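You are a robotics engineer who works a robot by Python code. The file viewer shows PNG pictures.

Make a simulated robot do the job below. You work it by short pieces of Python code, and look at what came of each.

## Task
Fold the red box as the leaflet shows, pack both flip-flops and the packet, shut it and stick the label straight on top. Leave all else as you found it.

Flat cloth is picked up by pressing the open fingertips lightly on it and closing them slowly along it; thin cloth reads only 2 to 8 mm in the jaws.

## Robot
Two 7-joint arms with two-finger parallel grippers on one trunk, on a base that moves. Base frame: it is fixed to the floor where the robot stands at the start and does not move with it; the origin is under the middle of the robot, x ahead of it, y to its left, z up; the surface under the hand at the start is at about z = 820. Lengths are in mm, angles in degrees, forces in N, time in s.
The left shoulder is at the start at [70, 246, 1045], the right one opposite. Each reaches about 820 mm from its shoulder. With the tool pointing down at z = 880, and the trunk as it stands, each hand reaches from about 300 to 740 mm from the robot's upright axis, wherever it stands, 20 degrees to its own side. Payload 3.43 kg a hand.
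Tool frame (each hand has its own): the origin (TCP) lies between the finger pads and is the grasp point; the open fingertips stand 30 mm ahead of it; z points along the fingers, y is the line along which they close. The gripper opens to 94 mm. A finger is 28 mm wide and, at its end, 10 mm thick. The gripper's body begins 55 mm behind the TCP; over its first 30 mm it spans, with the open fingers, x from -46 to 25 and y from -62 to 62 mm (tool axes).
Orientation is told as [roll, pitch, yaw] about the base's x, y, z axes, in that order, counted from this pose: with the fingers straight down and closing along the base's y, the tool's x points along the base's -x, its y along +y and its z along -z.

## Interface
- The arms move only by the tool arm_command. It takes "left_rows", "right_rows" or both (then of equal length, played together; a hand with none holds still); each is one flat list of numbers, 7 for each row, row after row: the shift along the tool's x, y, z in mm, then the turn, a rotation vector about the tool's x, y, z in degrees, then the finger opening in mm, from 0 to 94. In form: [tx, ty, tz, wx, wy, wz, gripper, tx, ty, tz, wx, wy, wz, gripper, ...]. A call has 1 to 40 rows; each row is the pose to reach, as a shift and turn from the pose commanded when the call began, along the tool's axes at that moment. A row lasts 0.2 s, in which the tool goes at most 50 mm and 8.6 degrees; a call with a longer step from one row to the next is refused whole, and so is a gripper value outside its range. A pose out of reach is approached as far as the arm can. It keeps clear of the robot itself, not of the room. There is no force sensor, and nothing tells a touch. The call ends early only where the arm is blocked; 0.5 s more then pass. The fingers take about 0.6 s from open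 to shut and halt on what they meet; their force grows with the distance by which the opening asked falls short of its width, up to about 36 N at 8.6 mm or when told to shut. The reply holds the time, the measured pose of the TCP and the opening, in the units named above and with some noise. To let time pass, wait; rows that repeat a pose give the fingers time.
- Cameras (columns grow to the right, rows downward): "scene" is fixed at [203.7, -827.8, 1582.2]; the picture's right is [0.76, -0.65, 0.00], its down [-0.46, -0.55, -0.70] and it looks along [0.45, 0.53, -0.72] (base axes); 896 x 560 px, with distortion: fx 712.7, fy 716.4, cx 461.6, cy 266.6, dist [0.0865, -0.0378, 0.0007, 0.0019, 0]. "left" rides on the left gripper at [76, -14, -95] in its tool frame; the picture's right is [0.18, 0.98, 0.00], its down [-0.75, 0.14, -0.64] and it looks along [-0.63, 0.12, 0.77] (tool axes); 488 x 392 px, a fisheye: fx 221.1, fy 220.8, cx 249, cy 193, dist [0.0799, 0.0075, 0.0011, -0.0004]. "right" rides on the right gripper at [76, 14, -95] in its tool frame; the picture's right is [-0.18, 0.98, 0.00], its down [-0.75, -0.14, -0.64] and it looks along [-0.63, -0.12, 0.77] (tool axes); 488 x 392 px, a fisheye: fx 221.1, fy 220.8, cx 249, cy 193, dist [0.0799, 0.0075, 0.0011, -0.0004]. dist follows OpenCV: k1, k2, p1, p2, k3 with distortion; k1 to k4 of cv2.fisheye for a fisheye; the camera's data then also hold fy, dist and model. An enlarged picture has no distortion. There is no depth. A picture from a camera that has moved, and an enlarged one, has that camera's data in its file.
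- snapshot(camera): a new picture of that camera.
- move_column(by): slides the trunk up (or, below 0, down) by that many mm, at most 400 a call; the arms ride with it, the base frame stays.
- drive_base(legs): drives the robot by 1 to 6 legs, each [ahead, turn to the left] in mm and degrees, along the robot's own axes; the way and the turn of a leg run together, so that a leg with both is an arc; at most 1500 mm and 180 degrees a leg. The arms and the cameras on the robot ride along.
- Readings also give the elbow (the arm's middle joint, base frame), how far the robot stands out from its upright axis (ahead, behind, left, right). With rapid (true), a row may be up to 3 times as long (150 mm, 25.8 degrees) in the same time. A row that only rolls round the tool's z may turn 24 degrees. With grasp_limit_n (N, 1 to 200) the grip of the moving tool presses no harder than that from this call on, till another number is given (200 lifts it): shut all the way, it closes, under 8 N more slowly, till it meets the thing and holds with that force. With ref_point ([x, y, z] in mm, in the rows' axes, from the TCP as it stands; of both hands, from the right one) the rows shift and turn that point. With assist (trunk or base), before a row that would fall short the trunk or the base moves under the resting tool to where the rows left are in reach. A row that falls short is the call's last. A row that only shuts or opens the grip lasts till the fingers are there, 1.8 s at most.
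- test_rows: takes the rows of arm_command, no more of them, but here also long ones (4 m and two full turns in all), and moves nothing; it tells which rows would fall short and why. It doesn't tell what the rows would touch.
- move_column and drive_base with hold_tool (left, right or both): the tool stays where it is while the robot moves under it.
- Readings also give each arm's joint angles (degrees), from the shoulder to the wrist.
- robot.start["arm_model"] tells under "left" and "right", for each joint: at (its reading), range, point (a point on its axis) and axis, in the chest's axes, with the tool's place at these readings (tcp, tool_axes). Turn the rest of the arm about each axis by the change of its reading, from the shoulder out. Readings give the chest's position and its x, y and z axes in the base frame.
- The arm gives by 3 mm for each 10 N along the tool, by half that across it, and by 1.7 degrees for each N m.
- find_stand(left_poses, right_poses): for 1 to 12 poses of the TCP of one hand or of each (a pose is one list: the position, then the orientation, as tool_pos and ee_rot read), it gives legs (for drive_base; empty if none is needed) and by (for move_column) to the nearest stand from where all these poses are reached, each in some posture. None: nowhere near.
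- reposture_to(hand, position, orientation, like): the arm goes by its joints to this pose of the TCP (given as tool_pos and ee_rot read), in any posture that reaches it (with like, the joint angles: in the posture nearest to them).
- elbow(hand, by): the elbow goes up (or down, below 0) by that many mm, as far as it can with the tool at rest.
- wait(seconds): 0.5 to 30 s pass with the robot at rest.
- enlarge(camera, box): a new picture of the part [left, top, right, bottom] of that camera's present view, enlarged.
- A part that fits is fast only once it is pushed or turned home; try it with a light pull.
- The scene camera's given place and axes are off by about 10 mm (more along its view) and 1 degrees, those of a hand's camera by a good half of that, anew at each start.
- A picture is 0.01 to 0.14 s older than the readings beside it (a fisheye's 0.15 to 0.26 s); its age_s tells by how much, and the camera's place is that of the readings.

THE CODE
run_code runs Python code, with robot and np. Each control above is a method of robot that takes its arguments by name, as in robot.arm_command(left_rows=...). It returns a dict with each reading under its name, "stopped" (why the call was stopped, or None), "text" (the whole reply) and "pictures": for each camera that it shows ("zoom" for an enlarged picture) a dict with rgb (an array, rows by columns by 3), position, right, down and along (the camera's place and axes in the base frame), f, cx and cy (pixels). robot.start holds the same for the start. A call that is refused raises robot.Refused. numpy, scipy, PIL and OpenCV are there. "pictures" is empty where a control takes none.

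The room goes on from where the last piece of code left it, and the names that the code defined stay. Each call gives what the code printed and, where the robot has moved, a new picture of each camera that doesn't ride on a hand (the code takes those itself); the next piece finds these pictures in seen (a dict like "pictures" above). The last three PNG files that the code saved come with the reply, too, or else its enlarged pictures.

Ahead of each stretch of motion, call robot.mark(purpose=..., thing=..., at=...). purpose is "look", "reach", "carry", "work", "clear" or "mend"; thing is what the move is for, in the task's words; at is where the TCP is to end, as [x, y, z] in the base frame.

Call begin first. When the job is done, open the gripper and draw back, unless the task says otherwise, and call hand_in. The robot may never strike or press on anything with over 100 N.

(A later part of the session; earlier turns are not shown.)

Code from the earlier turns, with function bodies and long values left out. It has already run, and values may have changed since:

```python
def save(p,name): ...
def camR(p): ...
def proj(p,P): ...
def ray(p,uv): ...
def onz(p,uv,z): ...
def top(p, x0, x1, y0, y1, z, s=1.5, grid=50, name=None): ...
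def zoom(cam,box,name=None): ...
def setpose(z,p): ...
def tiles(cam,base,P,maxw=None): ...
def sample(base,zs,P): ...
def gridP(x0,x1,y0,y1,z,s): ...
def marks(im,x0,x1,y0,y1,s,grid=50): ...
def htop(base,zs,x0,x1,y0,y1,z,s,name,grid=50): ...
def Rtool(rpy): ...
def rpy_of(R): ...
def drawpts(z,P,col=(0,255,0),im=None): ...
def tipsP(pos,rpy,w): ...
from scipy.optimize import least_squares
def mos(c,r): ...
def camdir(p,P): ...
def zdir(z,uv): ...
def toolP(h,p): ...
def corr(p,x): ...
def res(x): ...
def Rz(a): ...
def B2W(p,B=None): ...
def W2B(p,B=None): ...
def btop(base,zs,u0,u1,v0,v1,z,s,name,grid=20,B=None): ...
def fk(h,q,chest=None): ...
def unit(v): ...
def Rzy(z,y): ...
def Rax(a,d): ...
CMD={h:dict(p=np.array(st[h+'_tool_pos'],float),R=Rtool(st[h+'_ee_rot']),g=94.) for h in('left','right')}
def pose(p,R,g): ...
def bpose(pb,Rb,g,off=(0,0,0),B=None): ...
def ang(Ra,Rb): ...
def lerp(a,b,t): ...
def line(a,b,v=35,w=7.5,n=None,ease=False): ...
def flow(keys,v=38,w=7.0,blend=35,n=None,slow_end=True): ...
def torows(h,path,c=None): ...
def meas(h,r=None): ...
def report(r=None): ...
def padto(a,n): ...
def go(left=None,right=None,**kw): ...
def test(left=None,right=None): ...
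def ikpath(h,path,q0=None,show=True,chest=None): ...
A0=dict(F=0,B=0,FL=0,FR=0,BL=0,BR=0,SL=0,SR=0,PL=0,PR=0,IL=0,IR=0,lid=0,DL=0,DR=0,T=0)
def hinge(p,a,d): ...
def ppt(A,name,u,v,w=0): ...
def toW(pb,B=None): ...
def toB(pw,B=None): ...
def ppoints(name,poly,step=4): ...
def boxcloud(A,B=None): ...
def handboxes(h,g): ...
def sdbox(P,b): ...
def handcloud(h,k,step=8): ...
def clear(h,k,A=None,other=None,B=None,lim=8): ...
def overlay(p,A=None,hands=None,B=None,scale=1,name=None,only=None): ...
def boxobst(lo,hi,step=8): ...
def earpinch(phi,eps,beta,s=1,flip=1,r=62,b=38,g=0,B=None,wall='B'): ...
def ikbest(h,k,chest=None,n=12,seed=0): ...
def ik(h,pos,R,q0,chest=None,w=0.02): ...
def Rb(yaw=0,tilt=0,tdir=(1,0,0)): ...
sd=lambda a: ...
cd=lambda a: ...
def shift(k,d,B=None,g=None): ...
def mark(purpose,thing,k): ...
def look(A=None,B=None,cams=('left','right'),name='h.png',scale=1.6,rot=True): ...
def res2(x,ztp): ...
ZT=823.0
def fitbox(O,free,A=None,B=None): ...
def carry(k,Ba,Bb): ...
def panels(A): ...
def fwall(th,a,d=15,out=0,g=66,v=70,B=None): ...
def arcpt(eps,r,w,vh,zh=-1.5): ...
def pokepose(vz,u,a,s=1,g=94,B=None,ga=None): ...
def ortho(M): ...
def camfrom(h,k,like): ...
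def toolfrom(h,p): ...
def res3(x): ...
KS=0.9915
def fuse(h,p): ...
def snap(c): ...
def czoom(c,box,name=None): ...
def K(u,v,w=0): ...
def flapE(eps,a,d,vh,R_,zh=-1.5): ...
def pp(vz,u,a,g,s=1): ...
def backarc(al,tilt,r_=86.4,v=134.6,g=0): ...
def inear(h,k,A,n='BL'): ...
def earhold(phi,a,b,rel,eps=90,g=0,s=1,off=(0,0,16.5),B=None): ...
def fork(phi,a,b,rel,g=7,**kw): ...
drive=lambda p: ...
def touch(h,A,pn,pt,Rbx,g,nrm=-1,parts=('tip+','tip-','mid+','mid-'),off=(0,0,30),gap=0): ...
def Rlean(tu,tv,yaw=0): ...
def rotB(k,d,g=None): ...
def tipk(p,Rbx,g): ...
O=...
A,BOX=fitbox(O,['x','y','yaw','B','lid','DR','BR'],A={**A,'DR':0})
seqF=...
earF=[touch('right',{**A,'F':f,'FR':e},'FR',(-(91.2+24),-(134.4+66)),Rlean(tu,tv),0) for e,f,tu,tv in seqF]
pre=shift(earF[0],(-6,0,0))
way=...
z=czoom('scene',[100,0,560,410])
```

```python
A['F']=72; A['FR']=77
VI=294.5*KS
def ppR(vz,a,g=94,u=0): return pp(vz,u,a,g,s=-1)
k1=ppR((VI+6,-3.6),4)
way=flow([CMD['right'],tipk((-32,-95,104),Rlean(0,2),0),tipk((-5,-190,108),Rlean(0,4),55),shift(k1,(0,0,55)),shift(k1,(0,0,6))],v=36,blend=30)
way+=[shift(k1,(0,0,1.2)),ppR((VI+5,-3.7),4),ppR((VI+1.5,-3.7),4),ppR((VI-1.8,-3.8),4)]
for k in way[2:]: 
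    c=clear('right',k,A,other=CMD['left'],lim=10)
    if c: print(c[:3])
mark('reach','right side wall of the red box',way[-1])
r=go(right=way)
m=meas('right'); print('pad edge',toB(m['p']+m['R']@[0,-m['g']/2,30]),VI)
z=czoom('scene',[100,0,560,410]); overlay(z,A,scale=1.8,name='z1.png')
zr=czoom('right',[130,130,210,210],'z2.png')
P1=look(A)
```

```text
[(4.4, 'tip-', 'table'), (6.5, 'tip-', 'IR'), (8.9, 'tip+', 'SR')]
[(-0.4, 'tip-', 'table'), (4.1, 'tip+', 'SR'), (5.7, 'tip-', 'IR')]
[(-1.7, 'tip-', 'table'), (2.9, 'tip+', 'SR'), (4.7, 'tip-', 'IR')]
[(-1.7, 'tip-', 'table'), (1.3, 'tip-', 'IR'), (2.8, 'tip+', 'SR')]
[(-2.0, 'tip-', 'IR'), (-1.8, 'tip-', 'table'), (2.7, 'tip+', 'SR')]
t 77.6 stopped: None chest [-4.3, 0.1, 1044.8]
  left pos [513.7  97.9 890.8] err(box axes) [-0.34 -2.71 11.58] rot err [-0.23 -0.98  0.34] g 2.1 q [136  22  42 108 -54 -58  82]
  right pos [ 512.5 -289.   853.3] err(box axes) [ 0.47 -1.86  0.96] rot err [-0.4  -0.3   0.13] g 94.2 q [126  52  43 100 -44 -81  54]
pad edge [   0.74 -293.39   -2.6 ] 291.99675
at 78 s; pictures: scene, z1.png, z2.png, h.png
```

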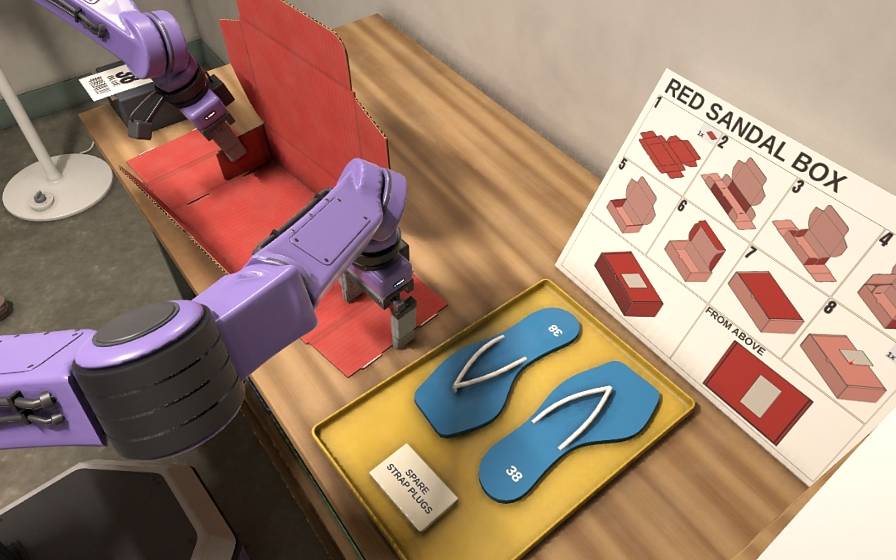

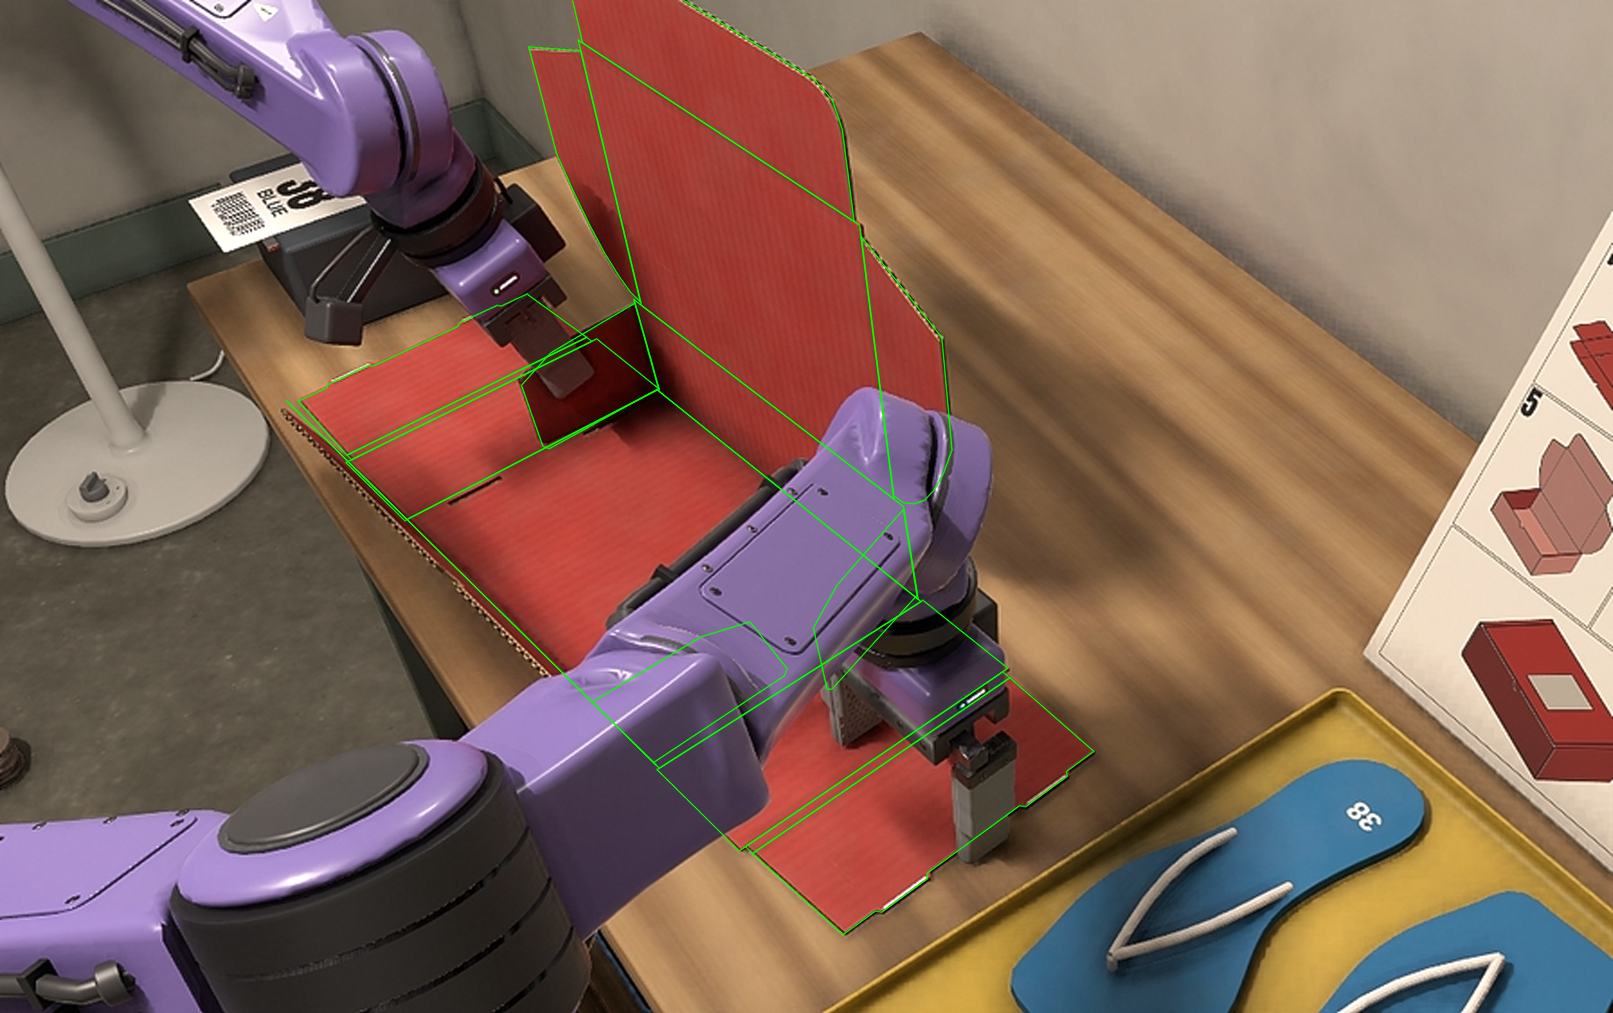

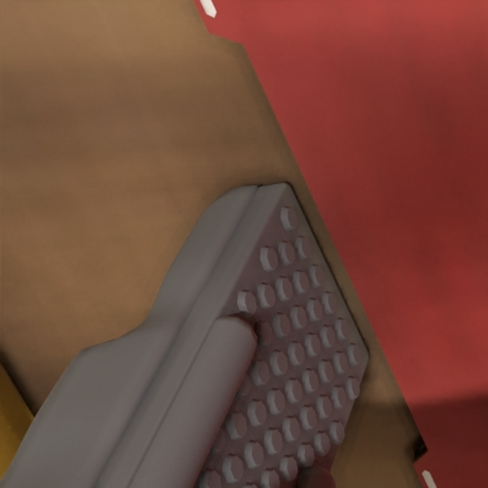

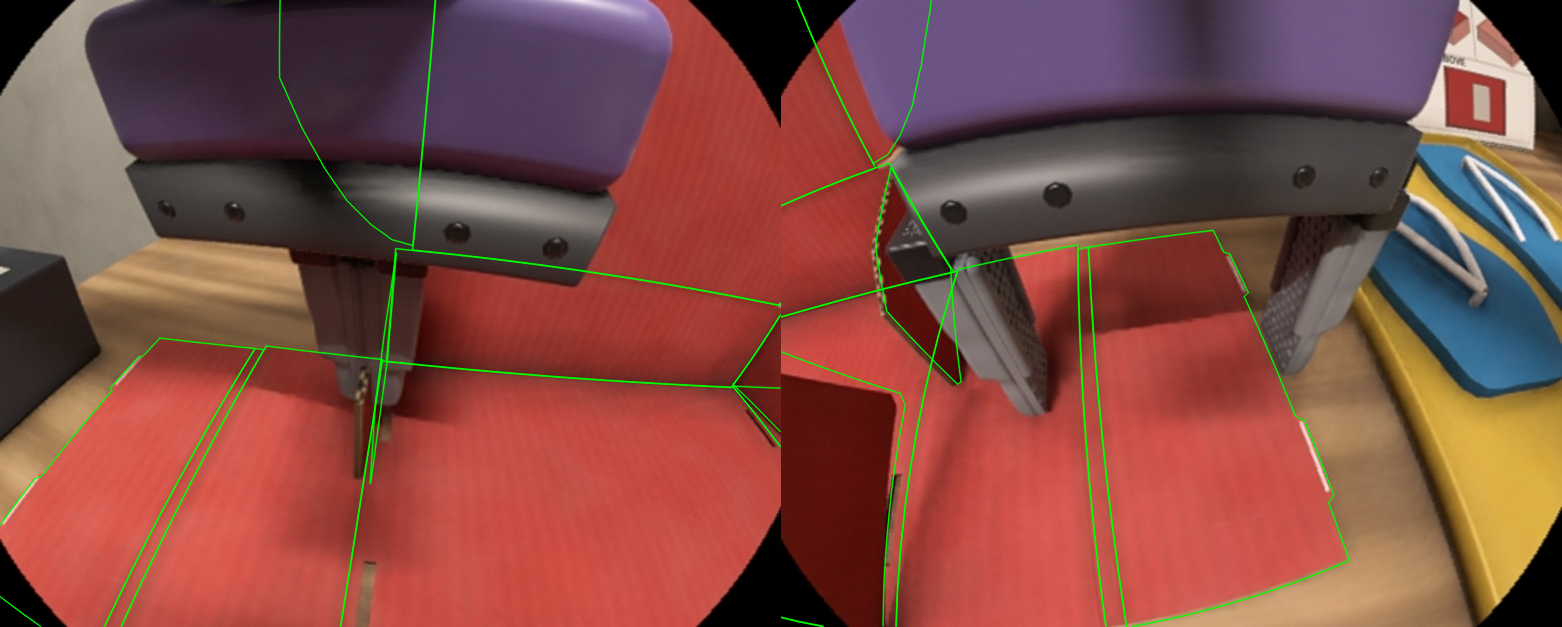

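```python
VSP=216.3-1.4   # middle of the spine, in commanded terms
def spineE(gm,pre,w=-1.8): return arcpt(gm,72.6+3.15*cd(gm)-pre,w,VSP)
pR=[ppR((VI-4.4,-4.2),4)]+[ppR(spineE(gm,3.0),a) for gm,a in[(2,4),(6,4),(12,6),(19,9)]]
print([toB(k['p']+k['R']@[0,-46,30]) for k in pR])
mark('work','right side wall of the red box',pR[-1])
r=go(right=pR)
zr=czoom('right',[130,130,210,210],'z2.png')
z=czoom('scene',[280,230,480,390],'z1.png')
```

```text
[array([   0. , -287.6,   -4.2]), array([  -0.  , -287.67,   -0.76]), array([  -0.  , -287.42,    4.31]), array([  -0.  , -286.37,   11.85]), array([   0.  , -284.11,   20.43])]
t 79.1 stopped: None chest [-2.0, -0.9, 1045.0]
  left pos [513.7  97.9 890.7] err(box axes) [-0.34 -2.71 11.48] rot err [-0.21 -0.78  0.44] g 2.1 q [136  22  42 108 -54 -58  82]
  right pos [ 513.1 -287.9  880.9] err(box axes) [ 1.13 -3.84  0.65] rot err [-1.1  -0.4  -0.18] g 94.2 q [129  54  43  99 -38 -84  52]
at 79 s; pictures: scene, z2.png, z1.png
```

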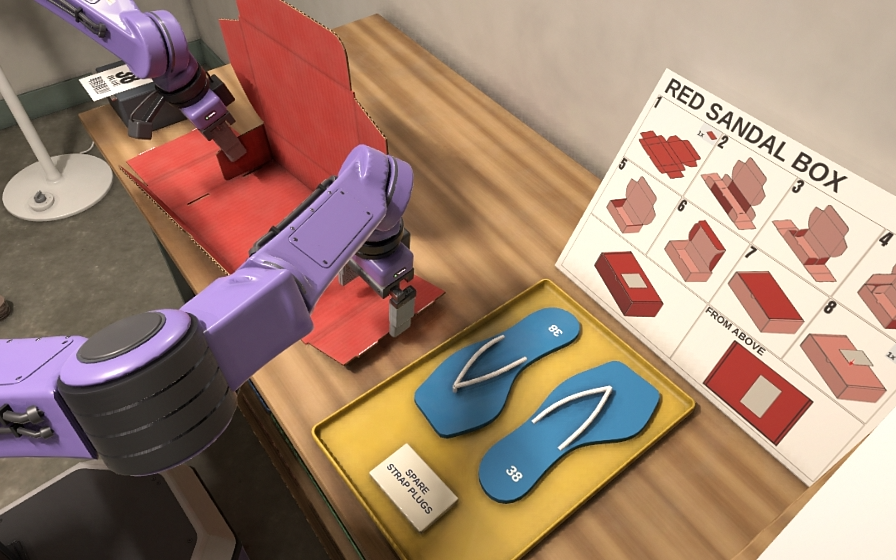

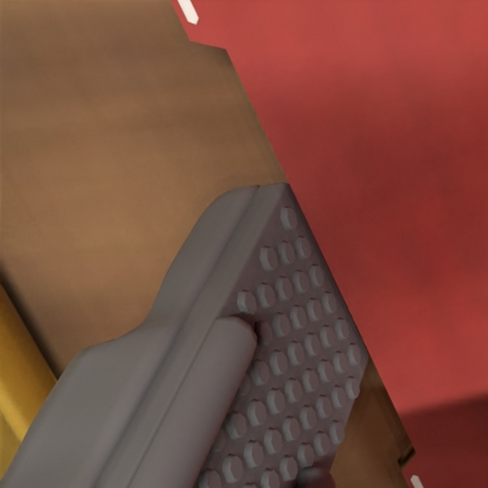

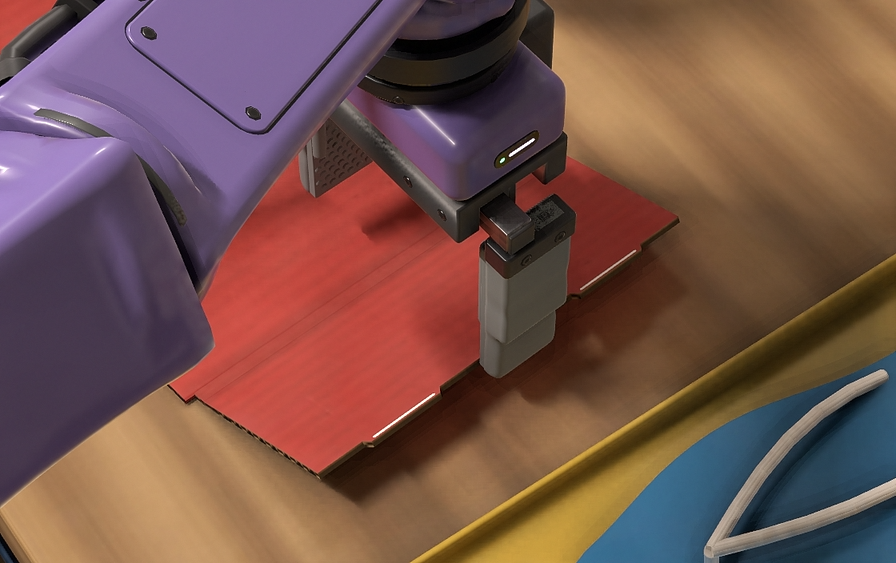

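```python
pR=[ppR(spineE(gm,p),a) for gm,a,p in[(26,10,2),(36,11,1.6),(46,11,1.5),(56,10,1.5),(65,9,1.5),(70,9,1.5)]]
mark('work','right side wall of the red box',pR[-1])
r=go(right=pR)
z=czoom('scene',[280,230,480,390],'z2.png')
pR=[ppR(spineE(gm,-p),a,g) for gm,a,p,g in[(66,12,7,94),(55,18,13,80),(42,25,16,55)]]
mark('clear','right side wall of the red box',pR[-1])
r=go(right=pR)
z=czoom('scene',[280,230,480,390]); overlay(z,{**A,'PR':12,'IR':12},scale=1.5,name='z1.png')
P1=look({**A,'PR':12,'IR':12})
```

```text
t 80.7 stopped: None chest [-3.6, 0.0, 1045.7]
  left pos [513.7  97.9 890.7] err(box axes) [-0.34 -2.71 11.48] rot err [-0.21 -0.78  0.44] g 2.1 q [136  22  42 108 -54 -58  82]
  right pos [ 510.6 -241.4  924.8] err(box axes) [ 1.62 -0.1  -0.74] rot err [-0.   -0.5  -0.27] g 93.7 q [132  49  47 100 -33 -87  58]
t 82.0 stopped: None chest [-2.7, -1.2, 1047.2]
  left pos [513.7  97.9 890.7] err(box axes) [-0.34 -2.71 11.48] rot err [-0.21 -0.78  0.34] g 2.1 q [136  22  42 108 -54 -58  82]
  right pos [ 513.8 -311.8  919.6] err(box axes) [ 0.3   0.34 -0.22] rot err [ 0.2  -0.4   0.03] g 54.7 q [127  63  50  92 -23 -90  41]
at 82 s; pictures: scene, z2.png, z1.png, h.png
```

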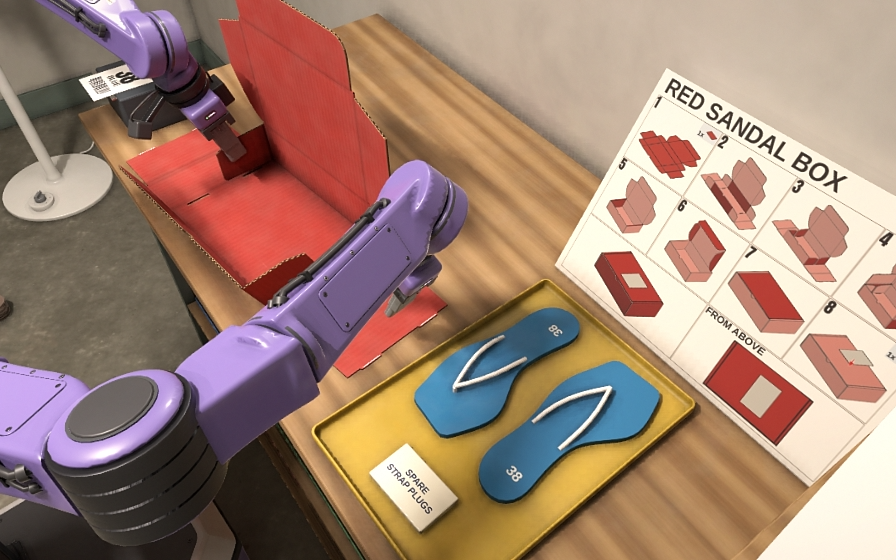

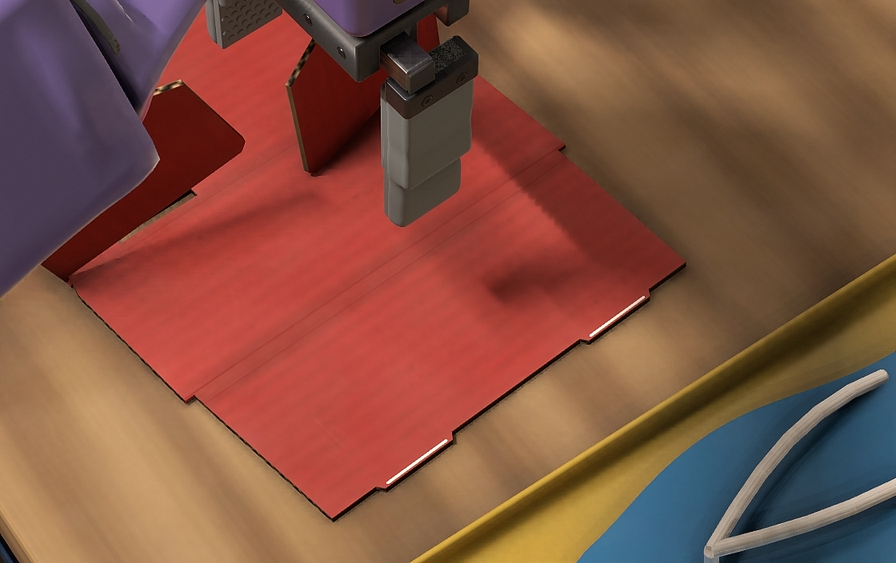

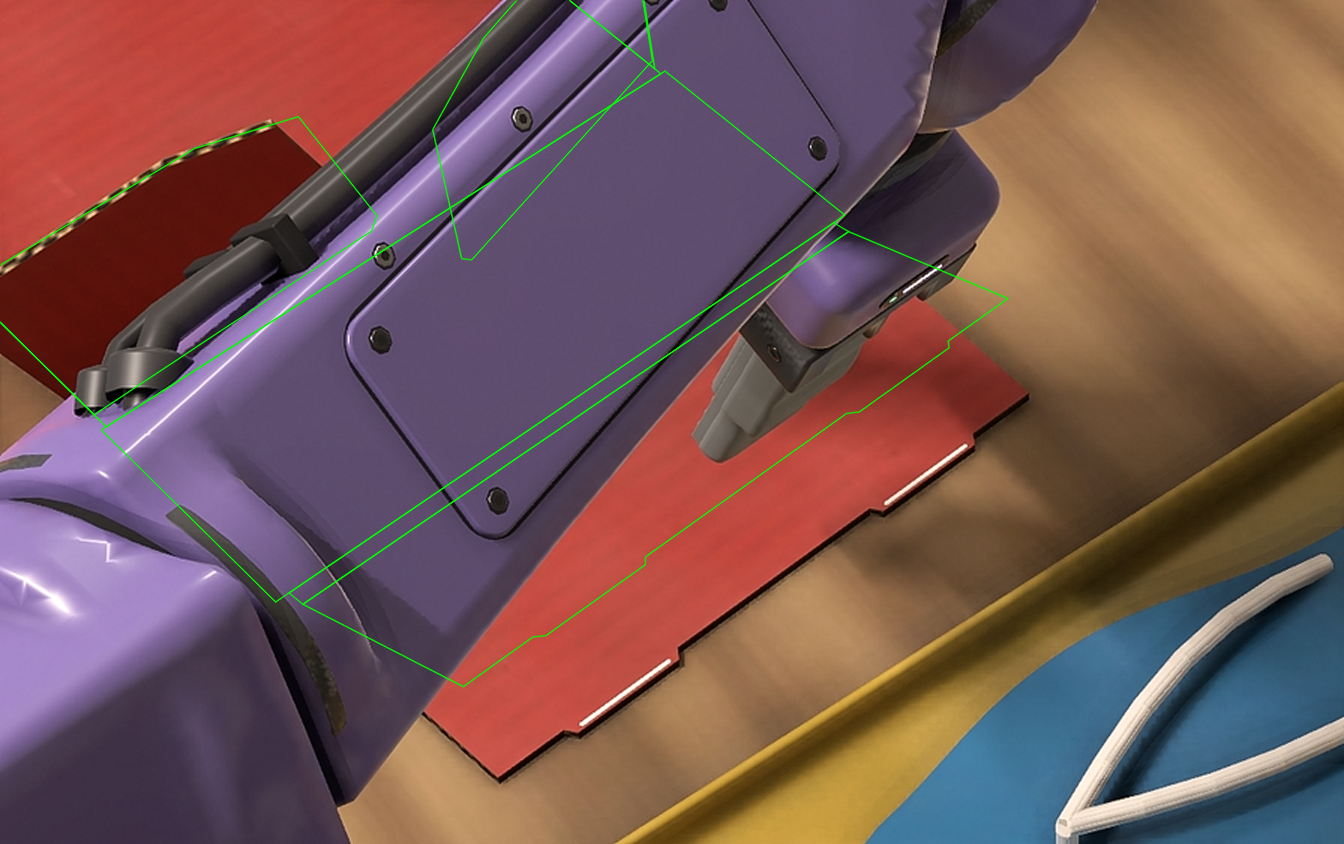

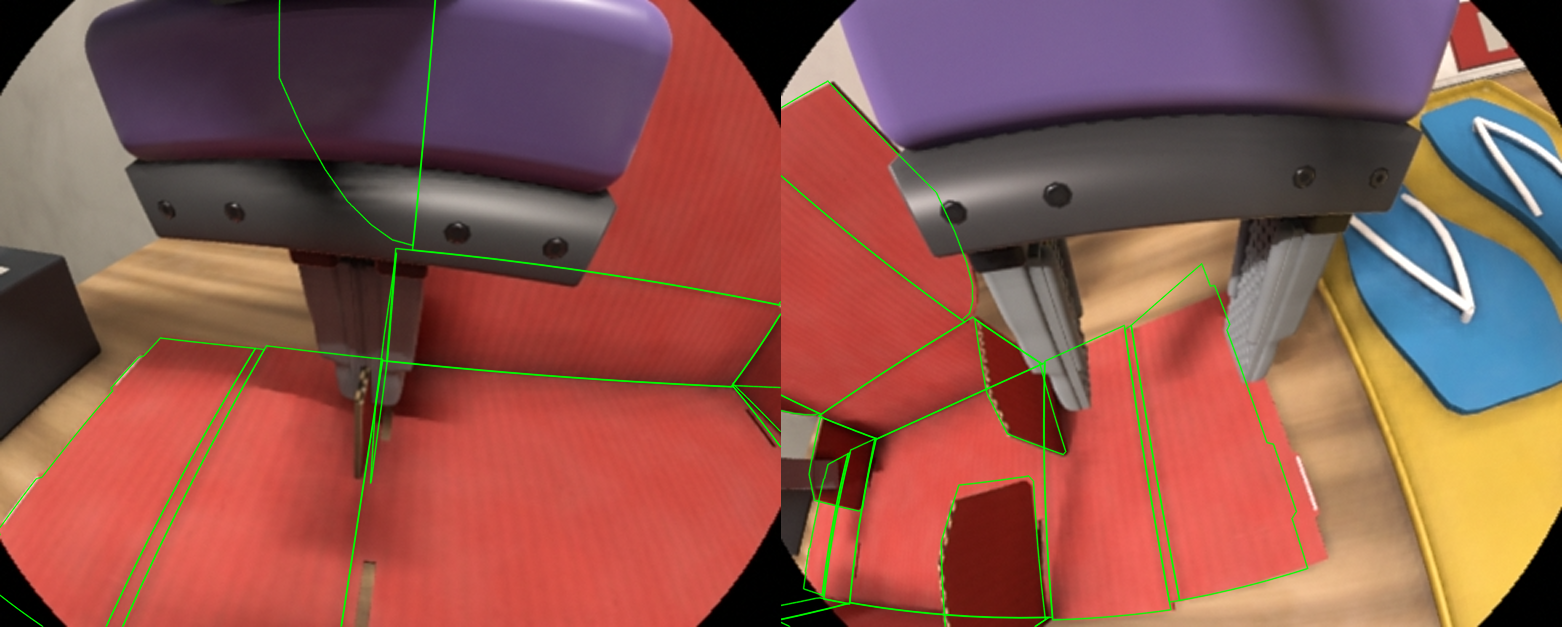

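```python
k1=ppR((VI+5,-3.6),4)
way=flow([CMD['right'],shift(k1,(0,-2,30)),shift(k1,(0,0,5))],v=25,blend=20)+[ppR((VI+3,-3.5),4),ppR((VI-1,-4.0),4),ppR((VI-4.6,-4.4),4)]
pR=[ppR(spineE(gm,p),a) for gm,a,p in[(4,4,3.4),(13,6,3.6),(24,10,3.9),(35,13,4.2)]]
mark('mend','right side wall of the red box',pR[-1])
r=go(right=way+pR)
zr=czoom('right',[130,130,210,210],'z2.png')
z=czoom('scene',[280,230,480,390],'z1.png')
```

```text
t 85.9 stopped: None chest [-2.6, -1.1, 1046.8]
  left pos [513.7  97.8 890.7] err(box axes) [-0.35 -2.81 11.48] rot err [-0.21 -0.78  0.44] g 2.1 q [136  22  42 108 -54 -58  82]
  right pos [ 511.9 -276.6  900.8] err(box axes) [0.66 0.15 0.48] rot err [-0.1  -0.2  -0.27] g 94.1 q [128  56  48  98 -34 -86  51]
at 86 s; pictures: scene, z2.png, z1.png
```

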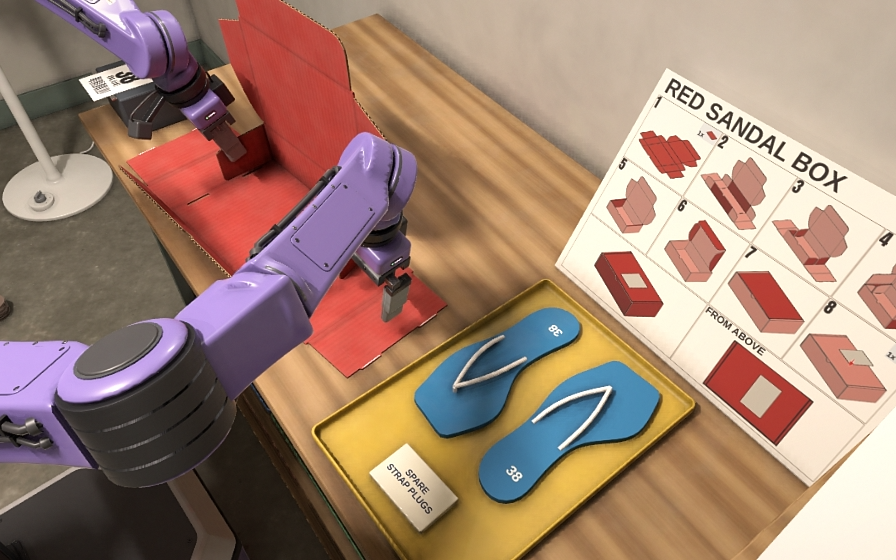

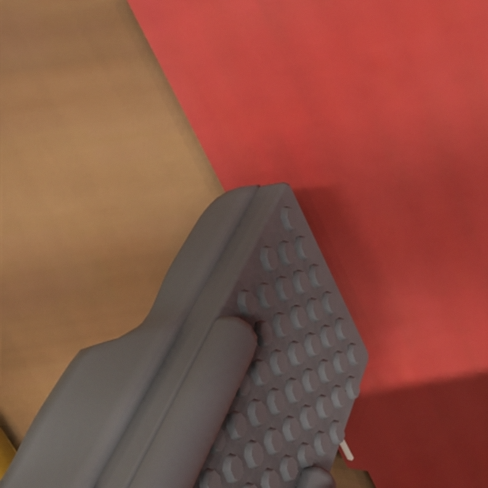

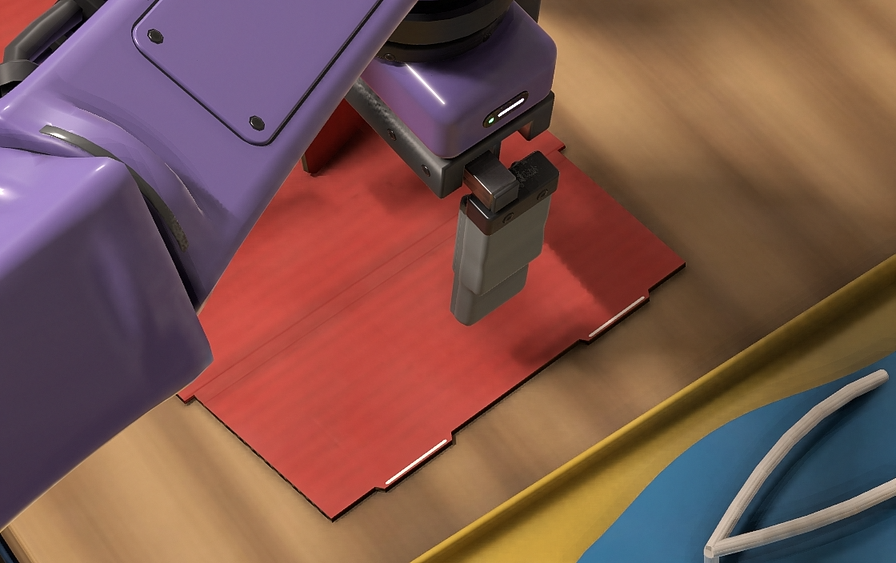

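```python
mL=meas('left')
kHold=pose(CMD['left']['p'],CMD['left']['R'],0)
# grasp frame on the ear, taken from the measured hand at wall angle 91.6
GL=pose(mL['p']+Rz(BOX['yaw'])@[0,0.8,0],CMD['left']['R'],0); GPHI=91.6
def holdB(phi,press=2.0): return shift(rotB(GL,phi-GPHI),(0,0,-press))
def rollbox(k,d,lift):
    o=toW([0,137,-3]); R=Rax(Rz(BOX['yaw'])@[1,0,0],-d); return pose(o+R@(k['p']-o)+[0,0,lift],R@k['R'],k['g'])
k80=holdB(80)
pL=line(CMD['left'],holdB(90,3),n=2)+[holdB(85),k80]+[rollbox(k80,6*t,8*t) for t in(0.3,0.65,1)]
def Tp(vz,a,g=0,u=0,s=-1,y=10):
    """inner finger's back corner at (u, s*v, z)"""
    return bpose((u,s*vz[0],vz[1]),Rb(0,a,(0,-s,0)),g,off=(0,-s*(g/2+y),30))
kR=Tp((302,12),38)
way=flow([CMD['right'],Tp((296,70),26,g=20),Tp((304,35),36),kR],n=9,blend=20)
for k in way: print(clear('right',k,A,lim=10)[:3],end=' ')
test(left=pL,right=way)
mark('work','right side wall of the red box',kR)
r=go(left=pL,right=way)
A['B']=80
z=czoom('scene',[100,0,560,410]); overlay(z,A,scale=1.8,name='z1.png')
P1=look(A)
```

```text
[] [] [] [] [] [] [] [] [(1.5, 'mid-', 'trayrim'), (2.5, 'tip-', 'table'), (4.0, 'tip-', 'trayrim')] every row is in reach
t 89.1 stopped: None chest [1.0, -0.3, 1046.0]
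  left pos [528.8 106.6 907.3] err(box axes) [ 0.4  -1.37 -0.42] rot err [ 1.04  0.26 -0.39] g 2.1 q [130  26  47  97 -35 -70  68]
  right pos [ 521.1 -371.   851. ] err(box axes) [ 3.8  -2.3  -1.48] rot err [0.2  0.1  0.13] g 0.1 q [113  66  51  79 -11 -90  20]
at 89 s; pictures: scene, z1.png, h.png
```

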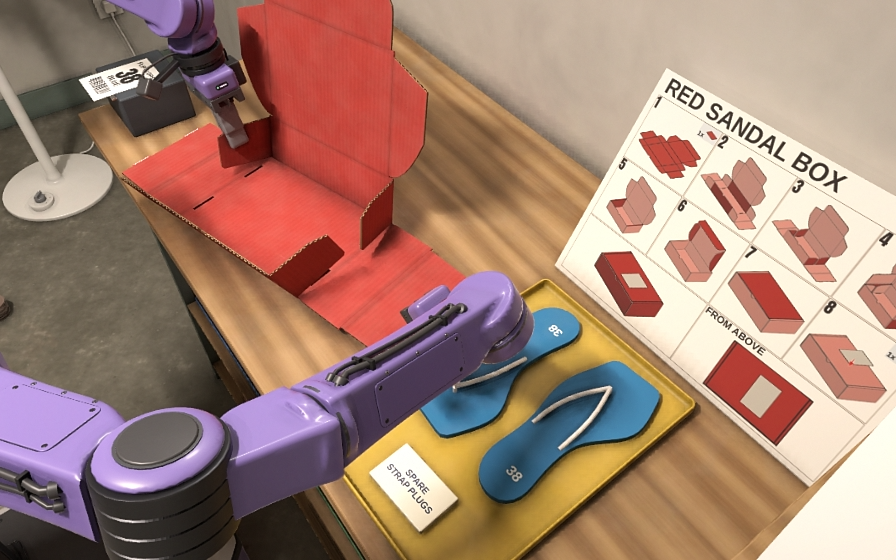

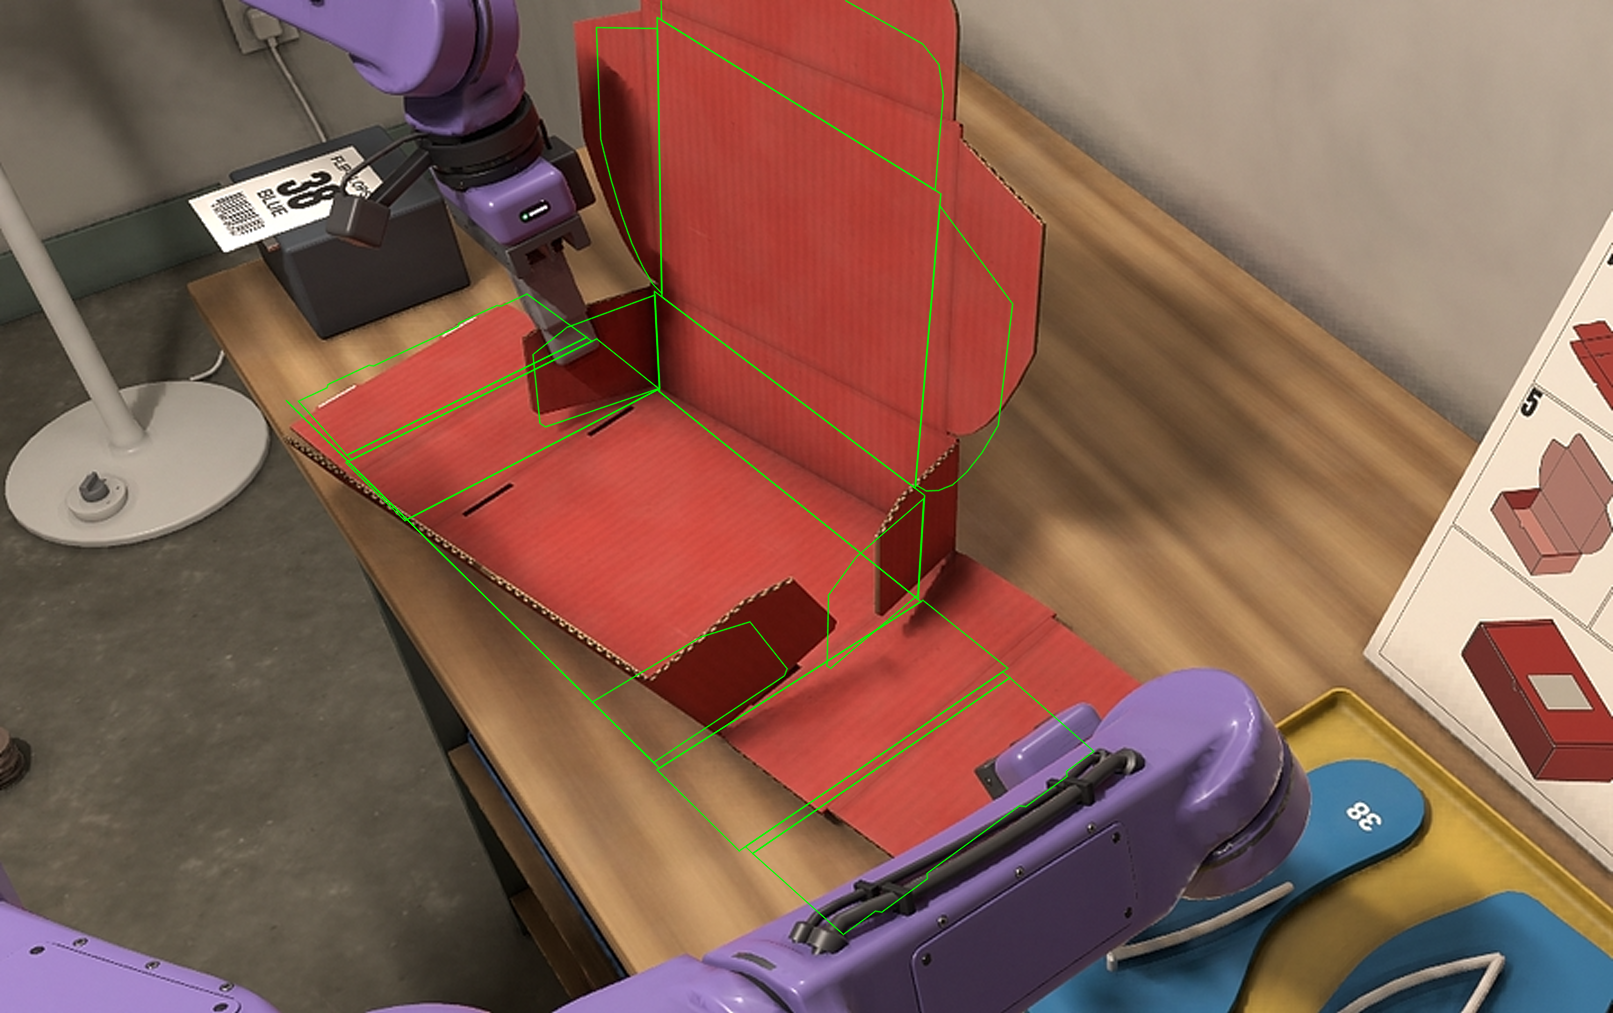

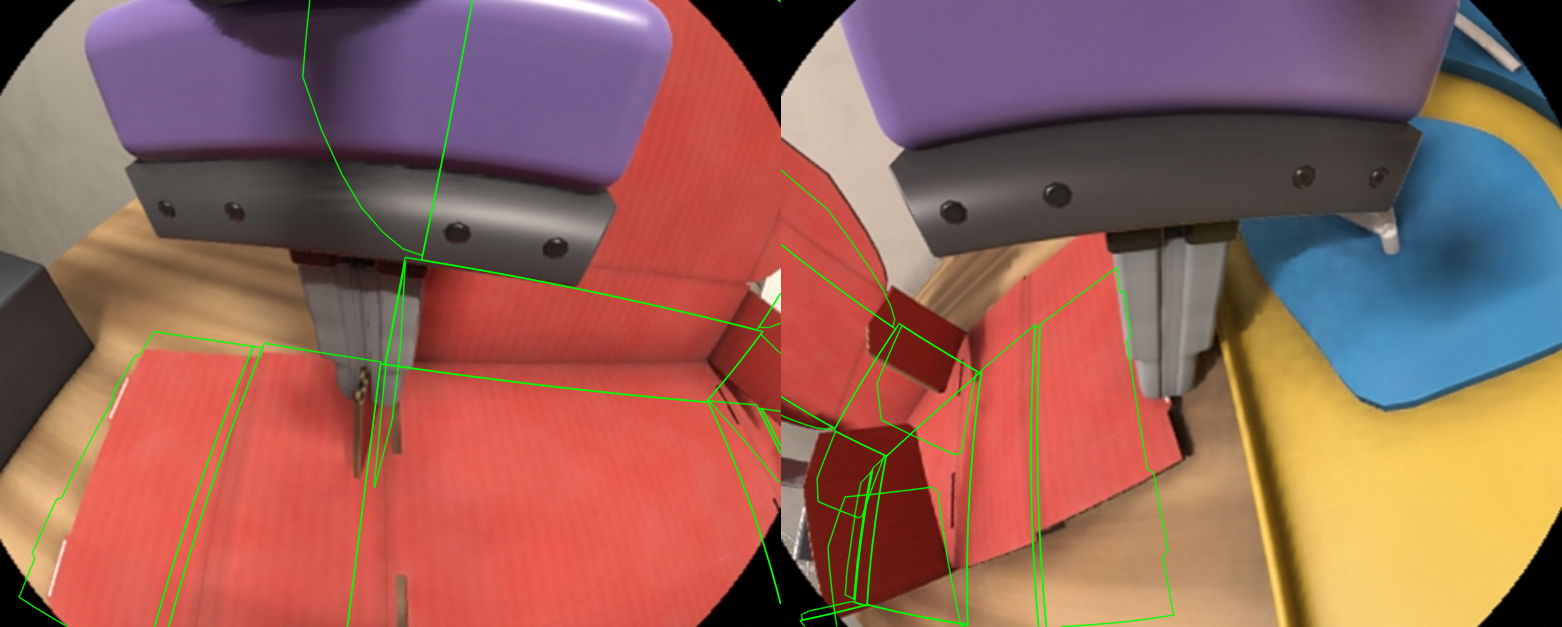

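```python
def toW(pb,B=None):
    B=B or BOX; p=np.asarray(pb,float)
    if 'roll' in B: p=p@(Rax([1,0,0],B['roll'])@Rax([0,1,0],B['pitch'])).T+[0,0,B['dz']]
    return B2W(p+[0,0,ZT],B)
def fitbox(O,free,A=None,B=None):
    A=dict({**A0,**(A or {})}); B=B or BOX; BK=('yaw','roll','pitch','dz')
    def un(x):
        a=dict(A); b=dict(B); b['c']=B['c'].copy()
        for n,val in zip(free,x):
            if n=='x': b['c'][0]=val
            elif n=='y': b['c'][1]=val
            elif n in BK: b[n]=val
            else: a[n]=val
        return a,b
    def f(x):
        a,b=un(x); out=[]; PN=panels(a)
        for p,s,uv,pn,q in O:
            P=toW((PN[pn][0]@np.array([*q,0,1][:3]+[1]))[:3],b); d=ray(p,((uv[0]+.5)/s-.5,(uv[1]+.5)/s-.5)); w=P-p['position']
            out+=list(w-d*(w@d))
        return np.array(out)
    x0=[B['c'][0] if n=='x' else B['c'][1] if n=='y' else B[n] if n in BK else A[n] for n in free]
    s=least_squares(f,x0); a,b=un(s.x)
    print({k:round(float(v),1) for k,v in zip(free,s.x)},'res',np.linalg.norm(s.fun.reshape(-1,3),axis=1)); return a,b
def hp(c,x,y):
    """pixel of h.png -> (pic, scale, uv)"""
    W,H=781,627; x=x-(W if c=='right' else 0); return (P1[c],1.6,(W-1-x,H-1-y))
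O=[(z,1.8,(575,22),'DL',K(318,193.5)),(z,1.8,(1042,223),'DR',K(318,-193.5)),(z,1.8,(959,126),'lid',K(347.5,-127.5)),(z,1.8,(955,438),'B',K(167.5,-136)),
(z,1.8,(1055,614),'SR',K(93.5,-215)),(z,1.8,(826,815),'SR',K(-93.5,-215)),(z,1.8,(488,500),'floor',K(-49,132.5)),(z,1.8,(610,421),'floor',K(49,132.5)),(z,1.8,(292,427),'IL',K(-86.5,294.5)),
(z,1.8,(877,540),'BR',K(149.5,-223.5)),(z,1.8,(792,578),'FR',K(-149.5,-223.5)),(z,1.8,(648,678),'F',K(-167,-136)),
(*hp('right',1182,457),'IR',K(-86.5,-294.5)),(*hp('right',1040,530),'SR',K(-93.5,-215)),(*hp('right',1025,277),'SR',K(93.5,-215)),(*hp('right',953,500),'floor',K(-49,-132.5)),
(*hp('left',145,350),'IL',K(86.5,294.5)),(*hp('left',708,361),'floor',K(92,-136))]
At,Bt=fitbox(O,['x','y','yaw','roll','pitch','dz','B','F','FR','BR','SR','SL','IR'],A=A,B={**BOX,'roll':-4,'pitch':-2,'dz':10})
for n,q in[('IR',K(-86.5,-294.5)),('IR',K(0,-294.5)),('IR',K(86.5,-294.5)),('SR',K(0,-215)),('floor',K(-92,-138)),('floor',K(92,-138)),('floor',K(-92,138)),('floor',K(92,138)),('IL',K(-86.5,294.5))]:
    print(n,q,toW(ppt(At,n,*q),Bt))
m=meas('right'); print('tip',m['p']+m['R']@[0,0,30],clear('right',m,At,B=Bt,lim=6))
overlay(z,At,B=Bt,scale=1.8,name='z1.png'); P1=look(At,B=Bt)
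czoom('right',[210,95,300,185],'z2.png')
```

```text
{'x': 513.4, 'y': -51.6, 'yaw': 10.4, 'roll': -3.0, 'pitch': -0.7, 'dz': 10.5, 'B': 79.1, 'F': 65.5, 'FR': 75.9, 'BR': 75.4, 'SR': -7.9, 'SL': 2.4, 'IR': 0.1} res [1.55 1.05 0.41 1.83 2.04 0.6  1.06 1.59 1.25 0.41 0.9  1.45 0.85 4.9  0.93 1.45 0.62 3.79]
IR (-85.76475, -291.99675, 0) [ 481.67 -353.5   826.68]
IR (0.0, -291.99675, 0) [ 566.02 -338.04  827.68]
IR (85.76475, -291.99675, 0) [ 650.38 -322.58  828.68]
SR (0.0, -213.1725, 0) [ 551.78 -260.8   834.3 ]
floor (-91.218, -136.827, 0) [ 448.28 -202.43  839.63]
floor (91.218, -136.827, 0) [ 627.71 -169.54  841.76]
floor (-91.218, 136.827, 0) [399.18  66.4  825.26]
floor (91.218, 136.827, 0) [578.61  99.29 827.39]
IL (-85.76475, 291.99675, 0) [376.59 220.   823.54]
tip [ 519.83 -352.49  827.42] [(1.0, 'tip-', 'table'), (1.2, 'tip-', 'trayrim'), (1.3, 'tip+', 'IR'), (1.3, 'tip-', 'IR'), (1.7, 'mid-', 'trayrim')]
at 89 s; pictures: z1.png, h.png, z2.png
```

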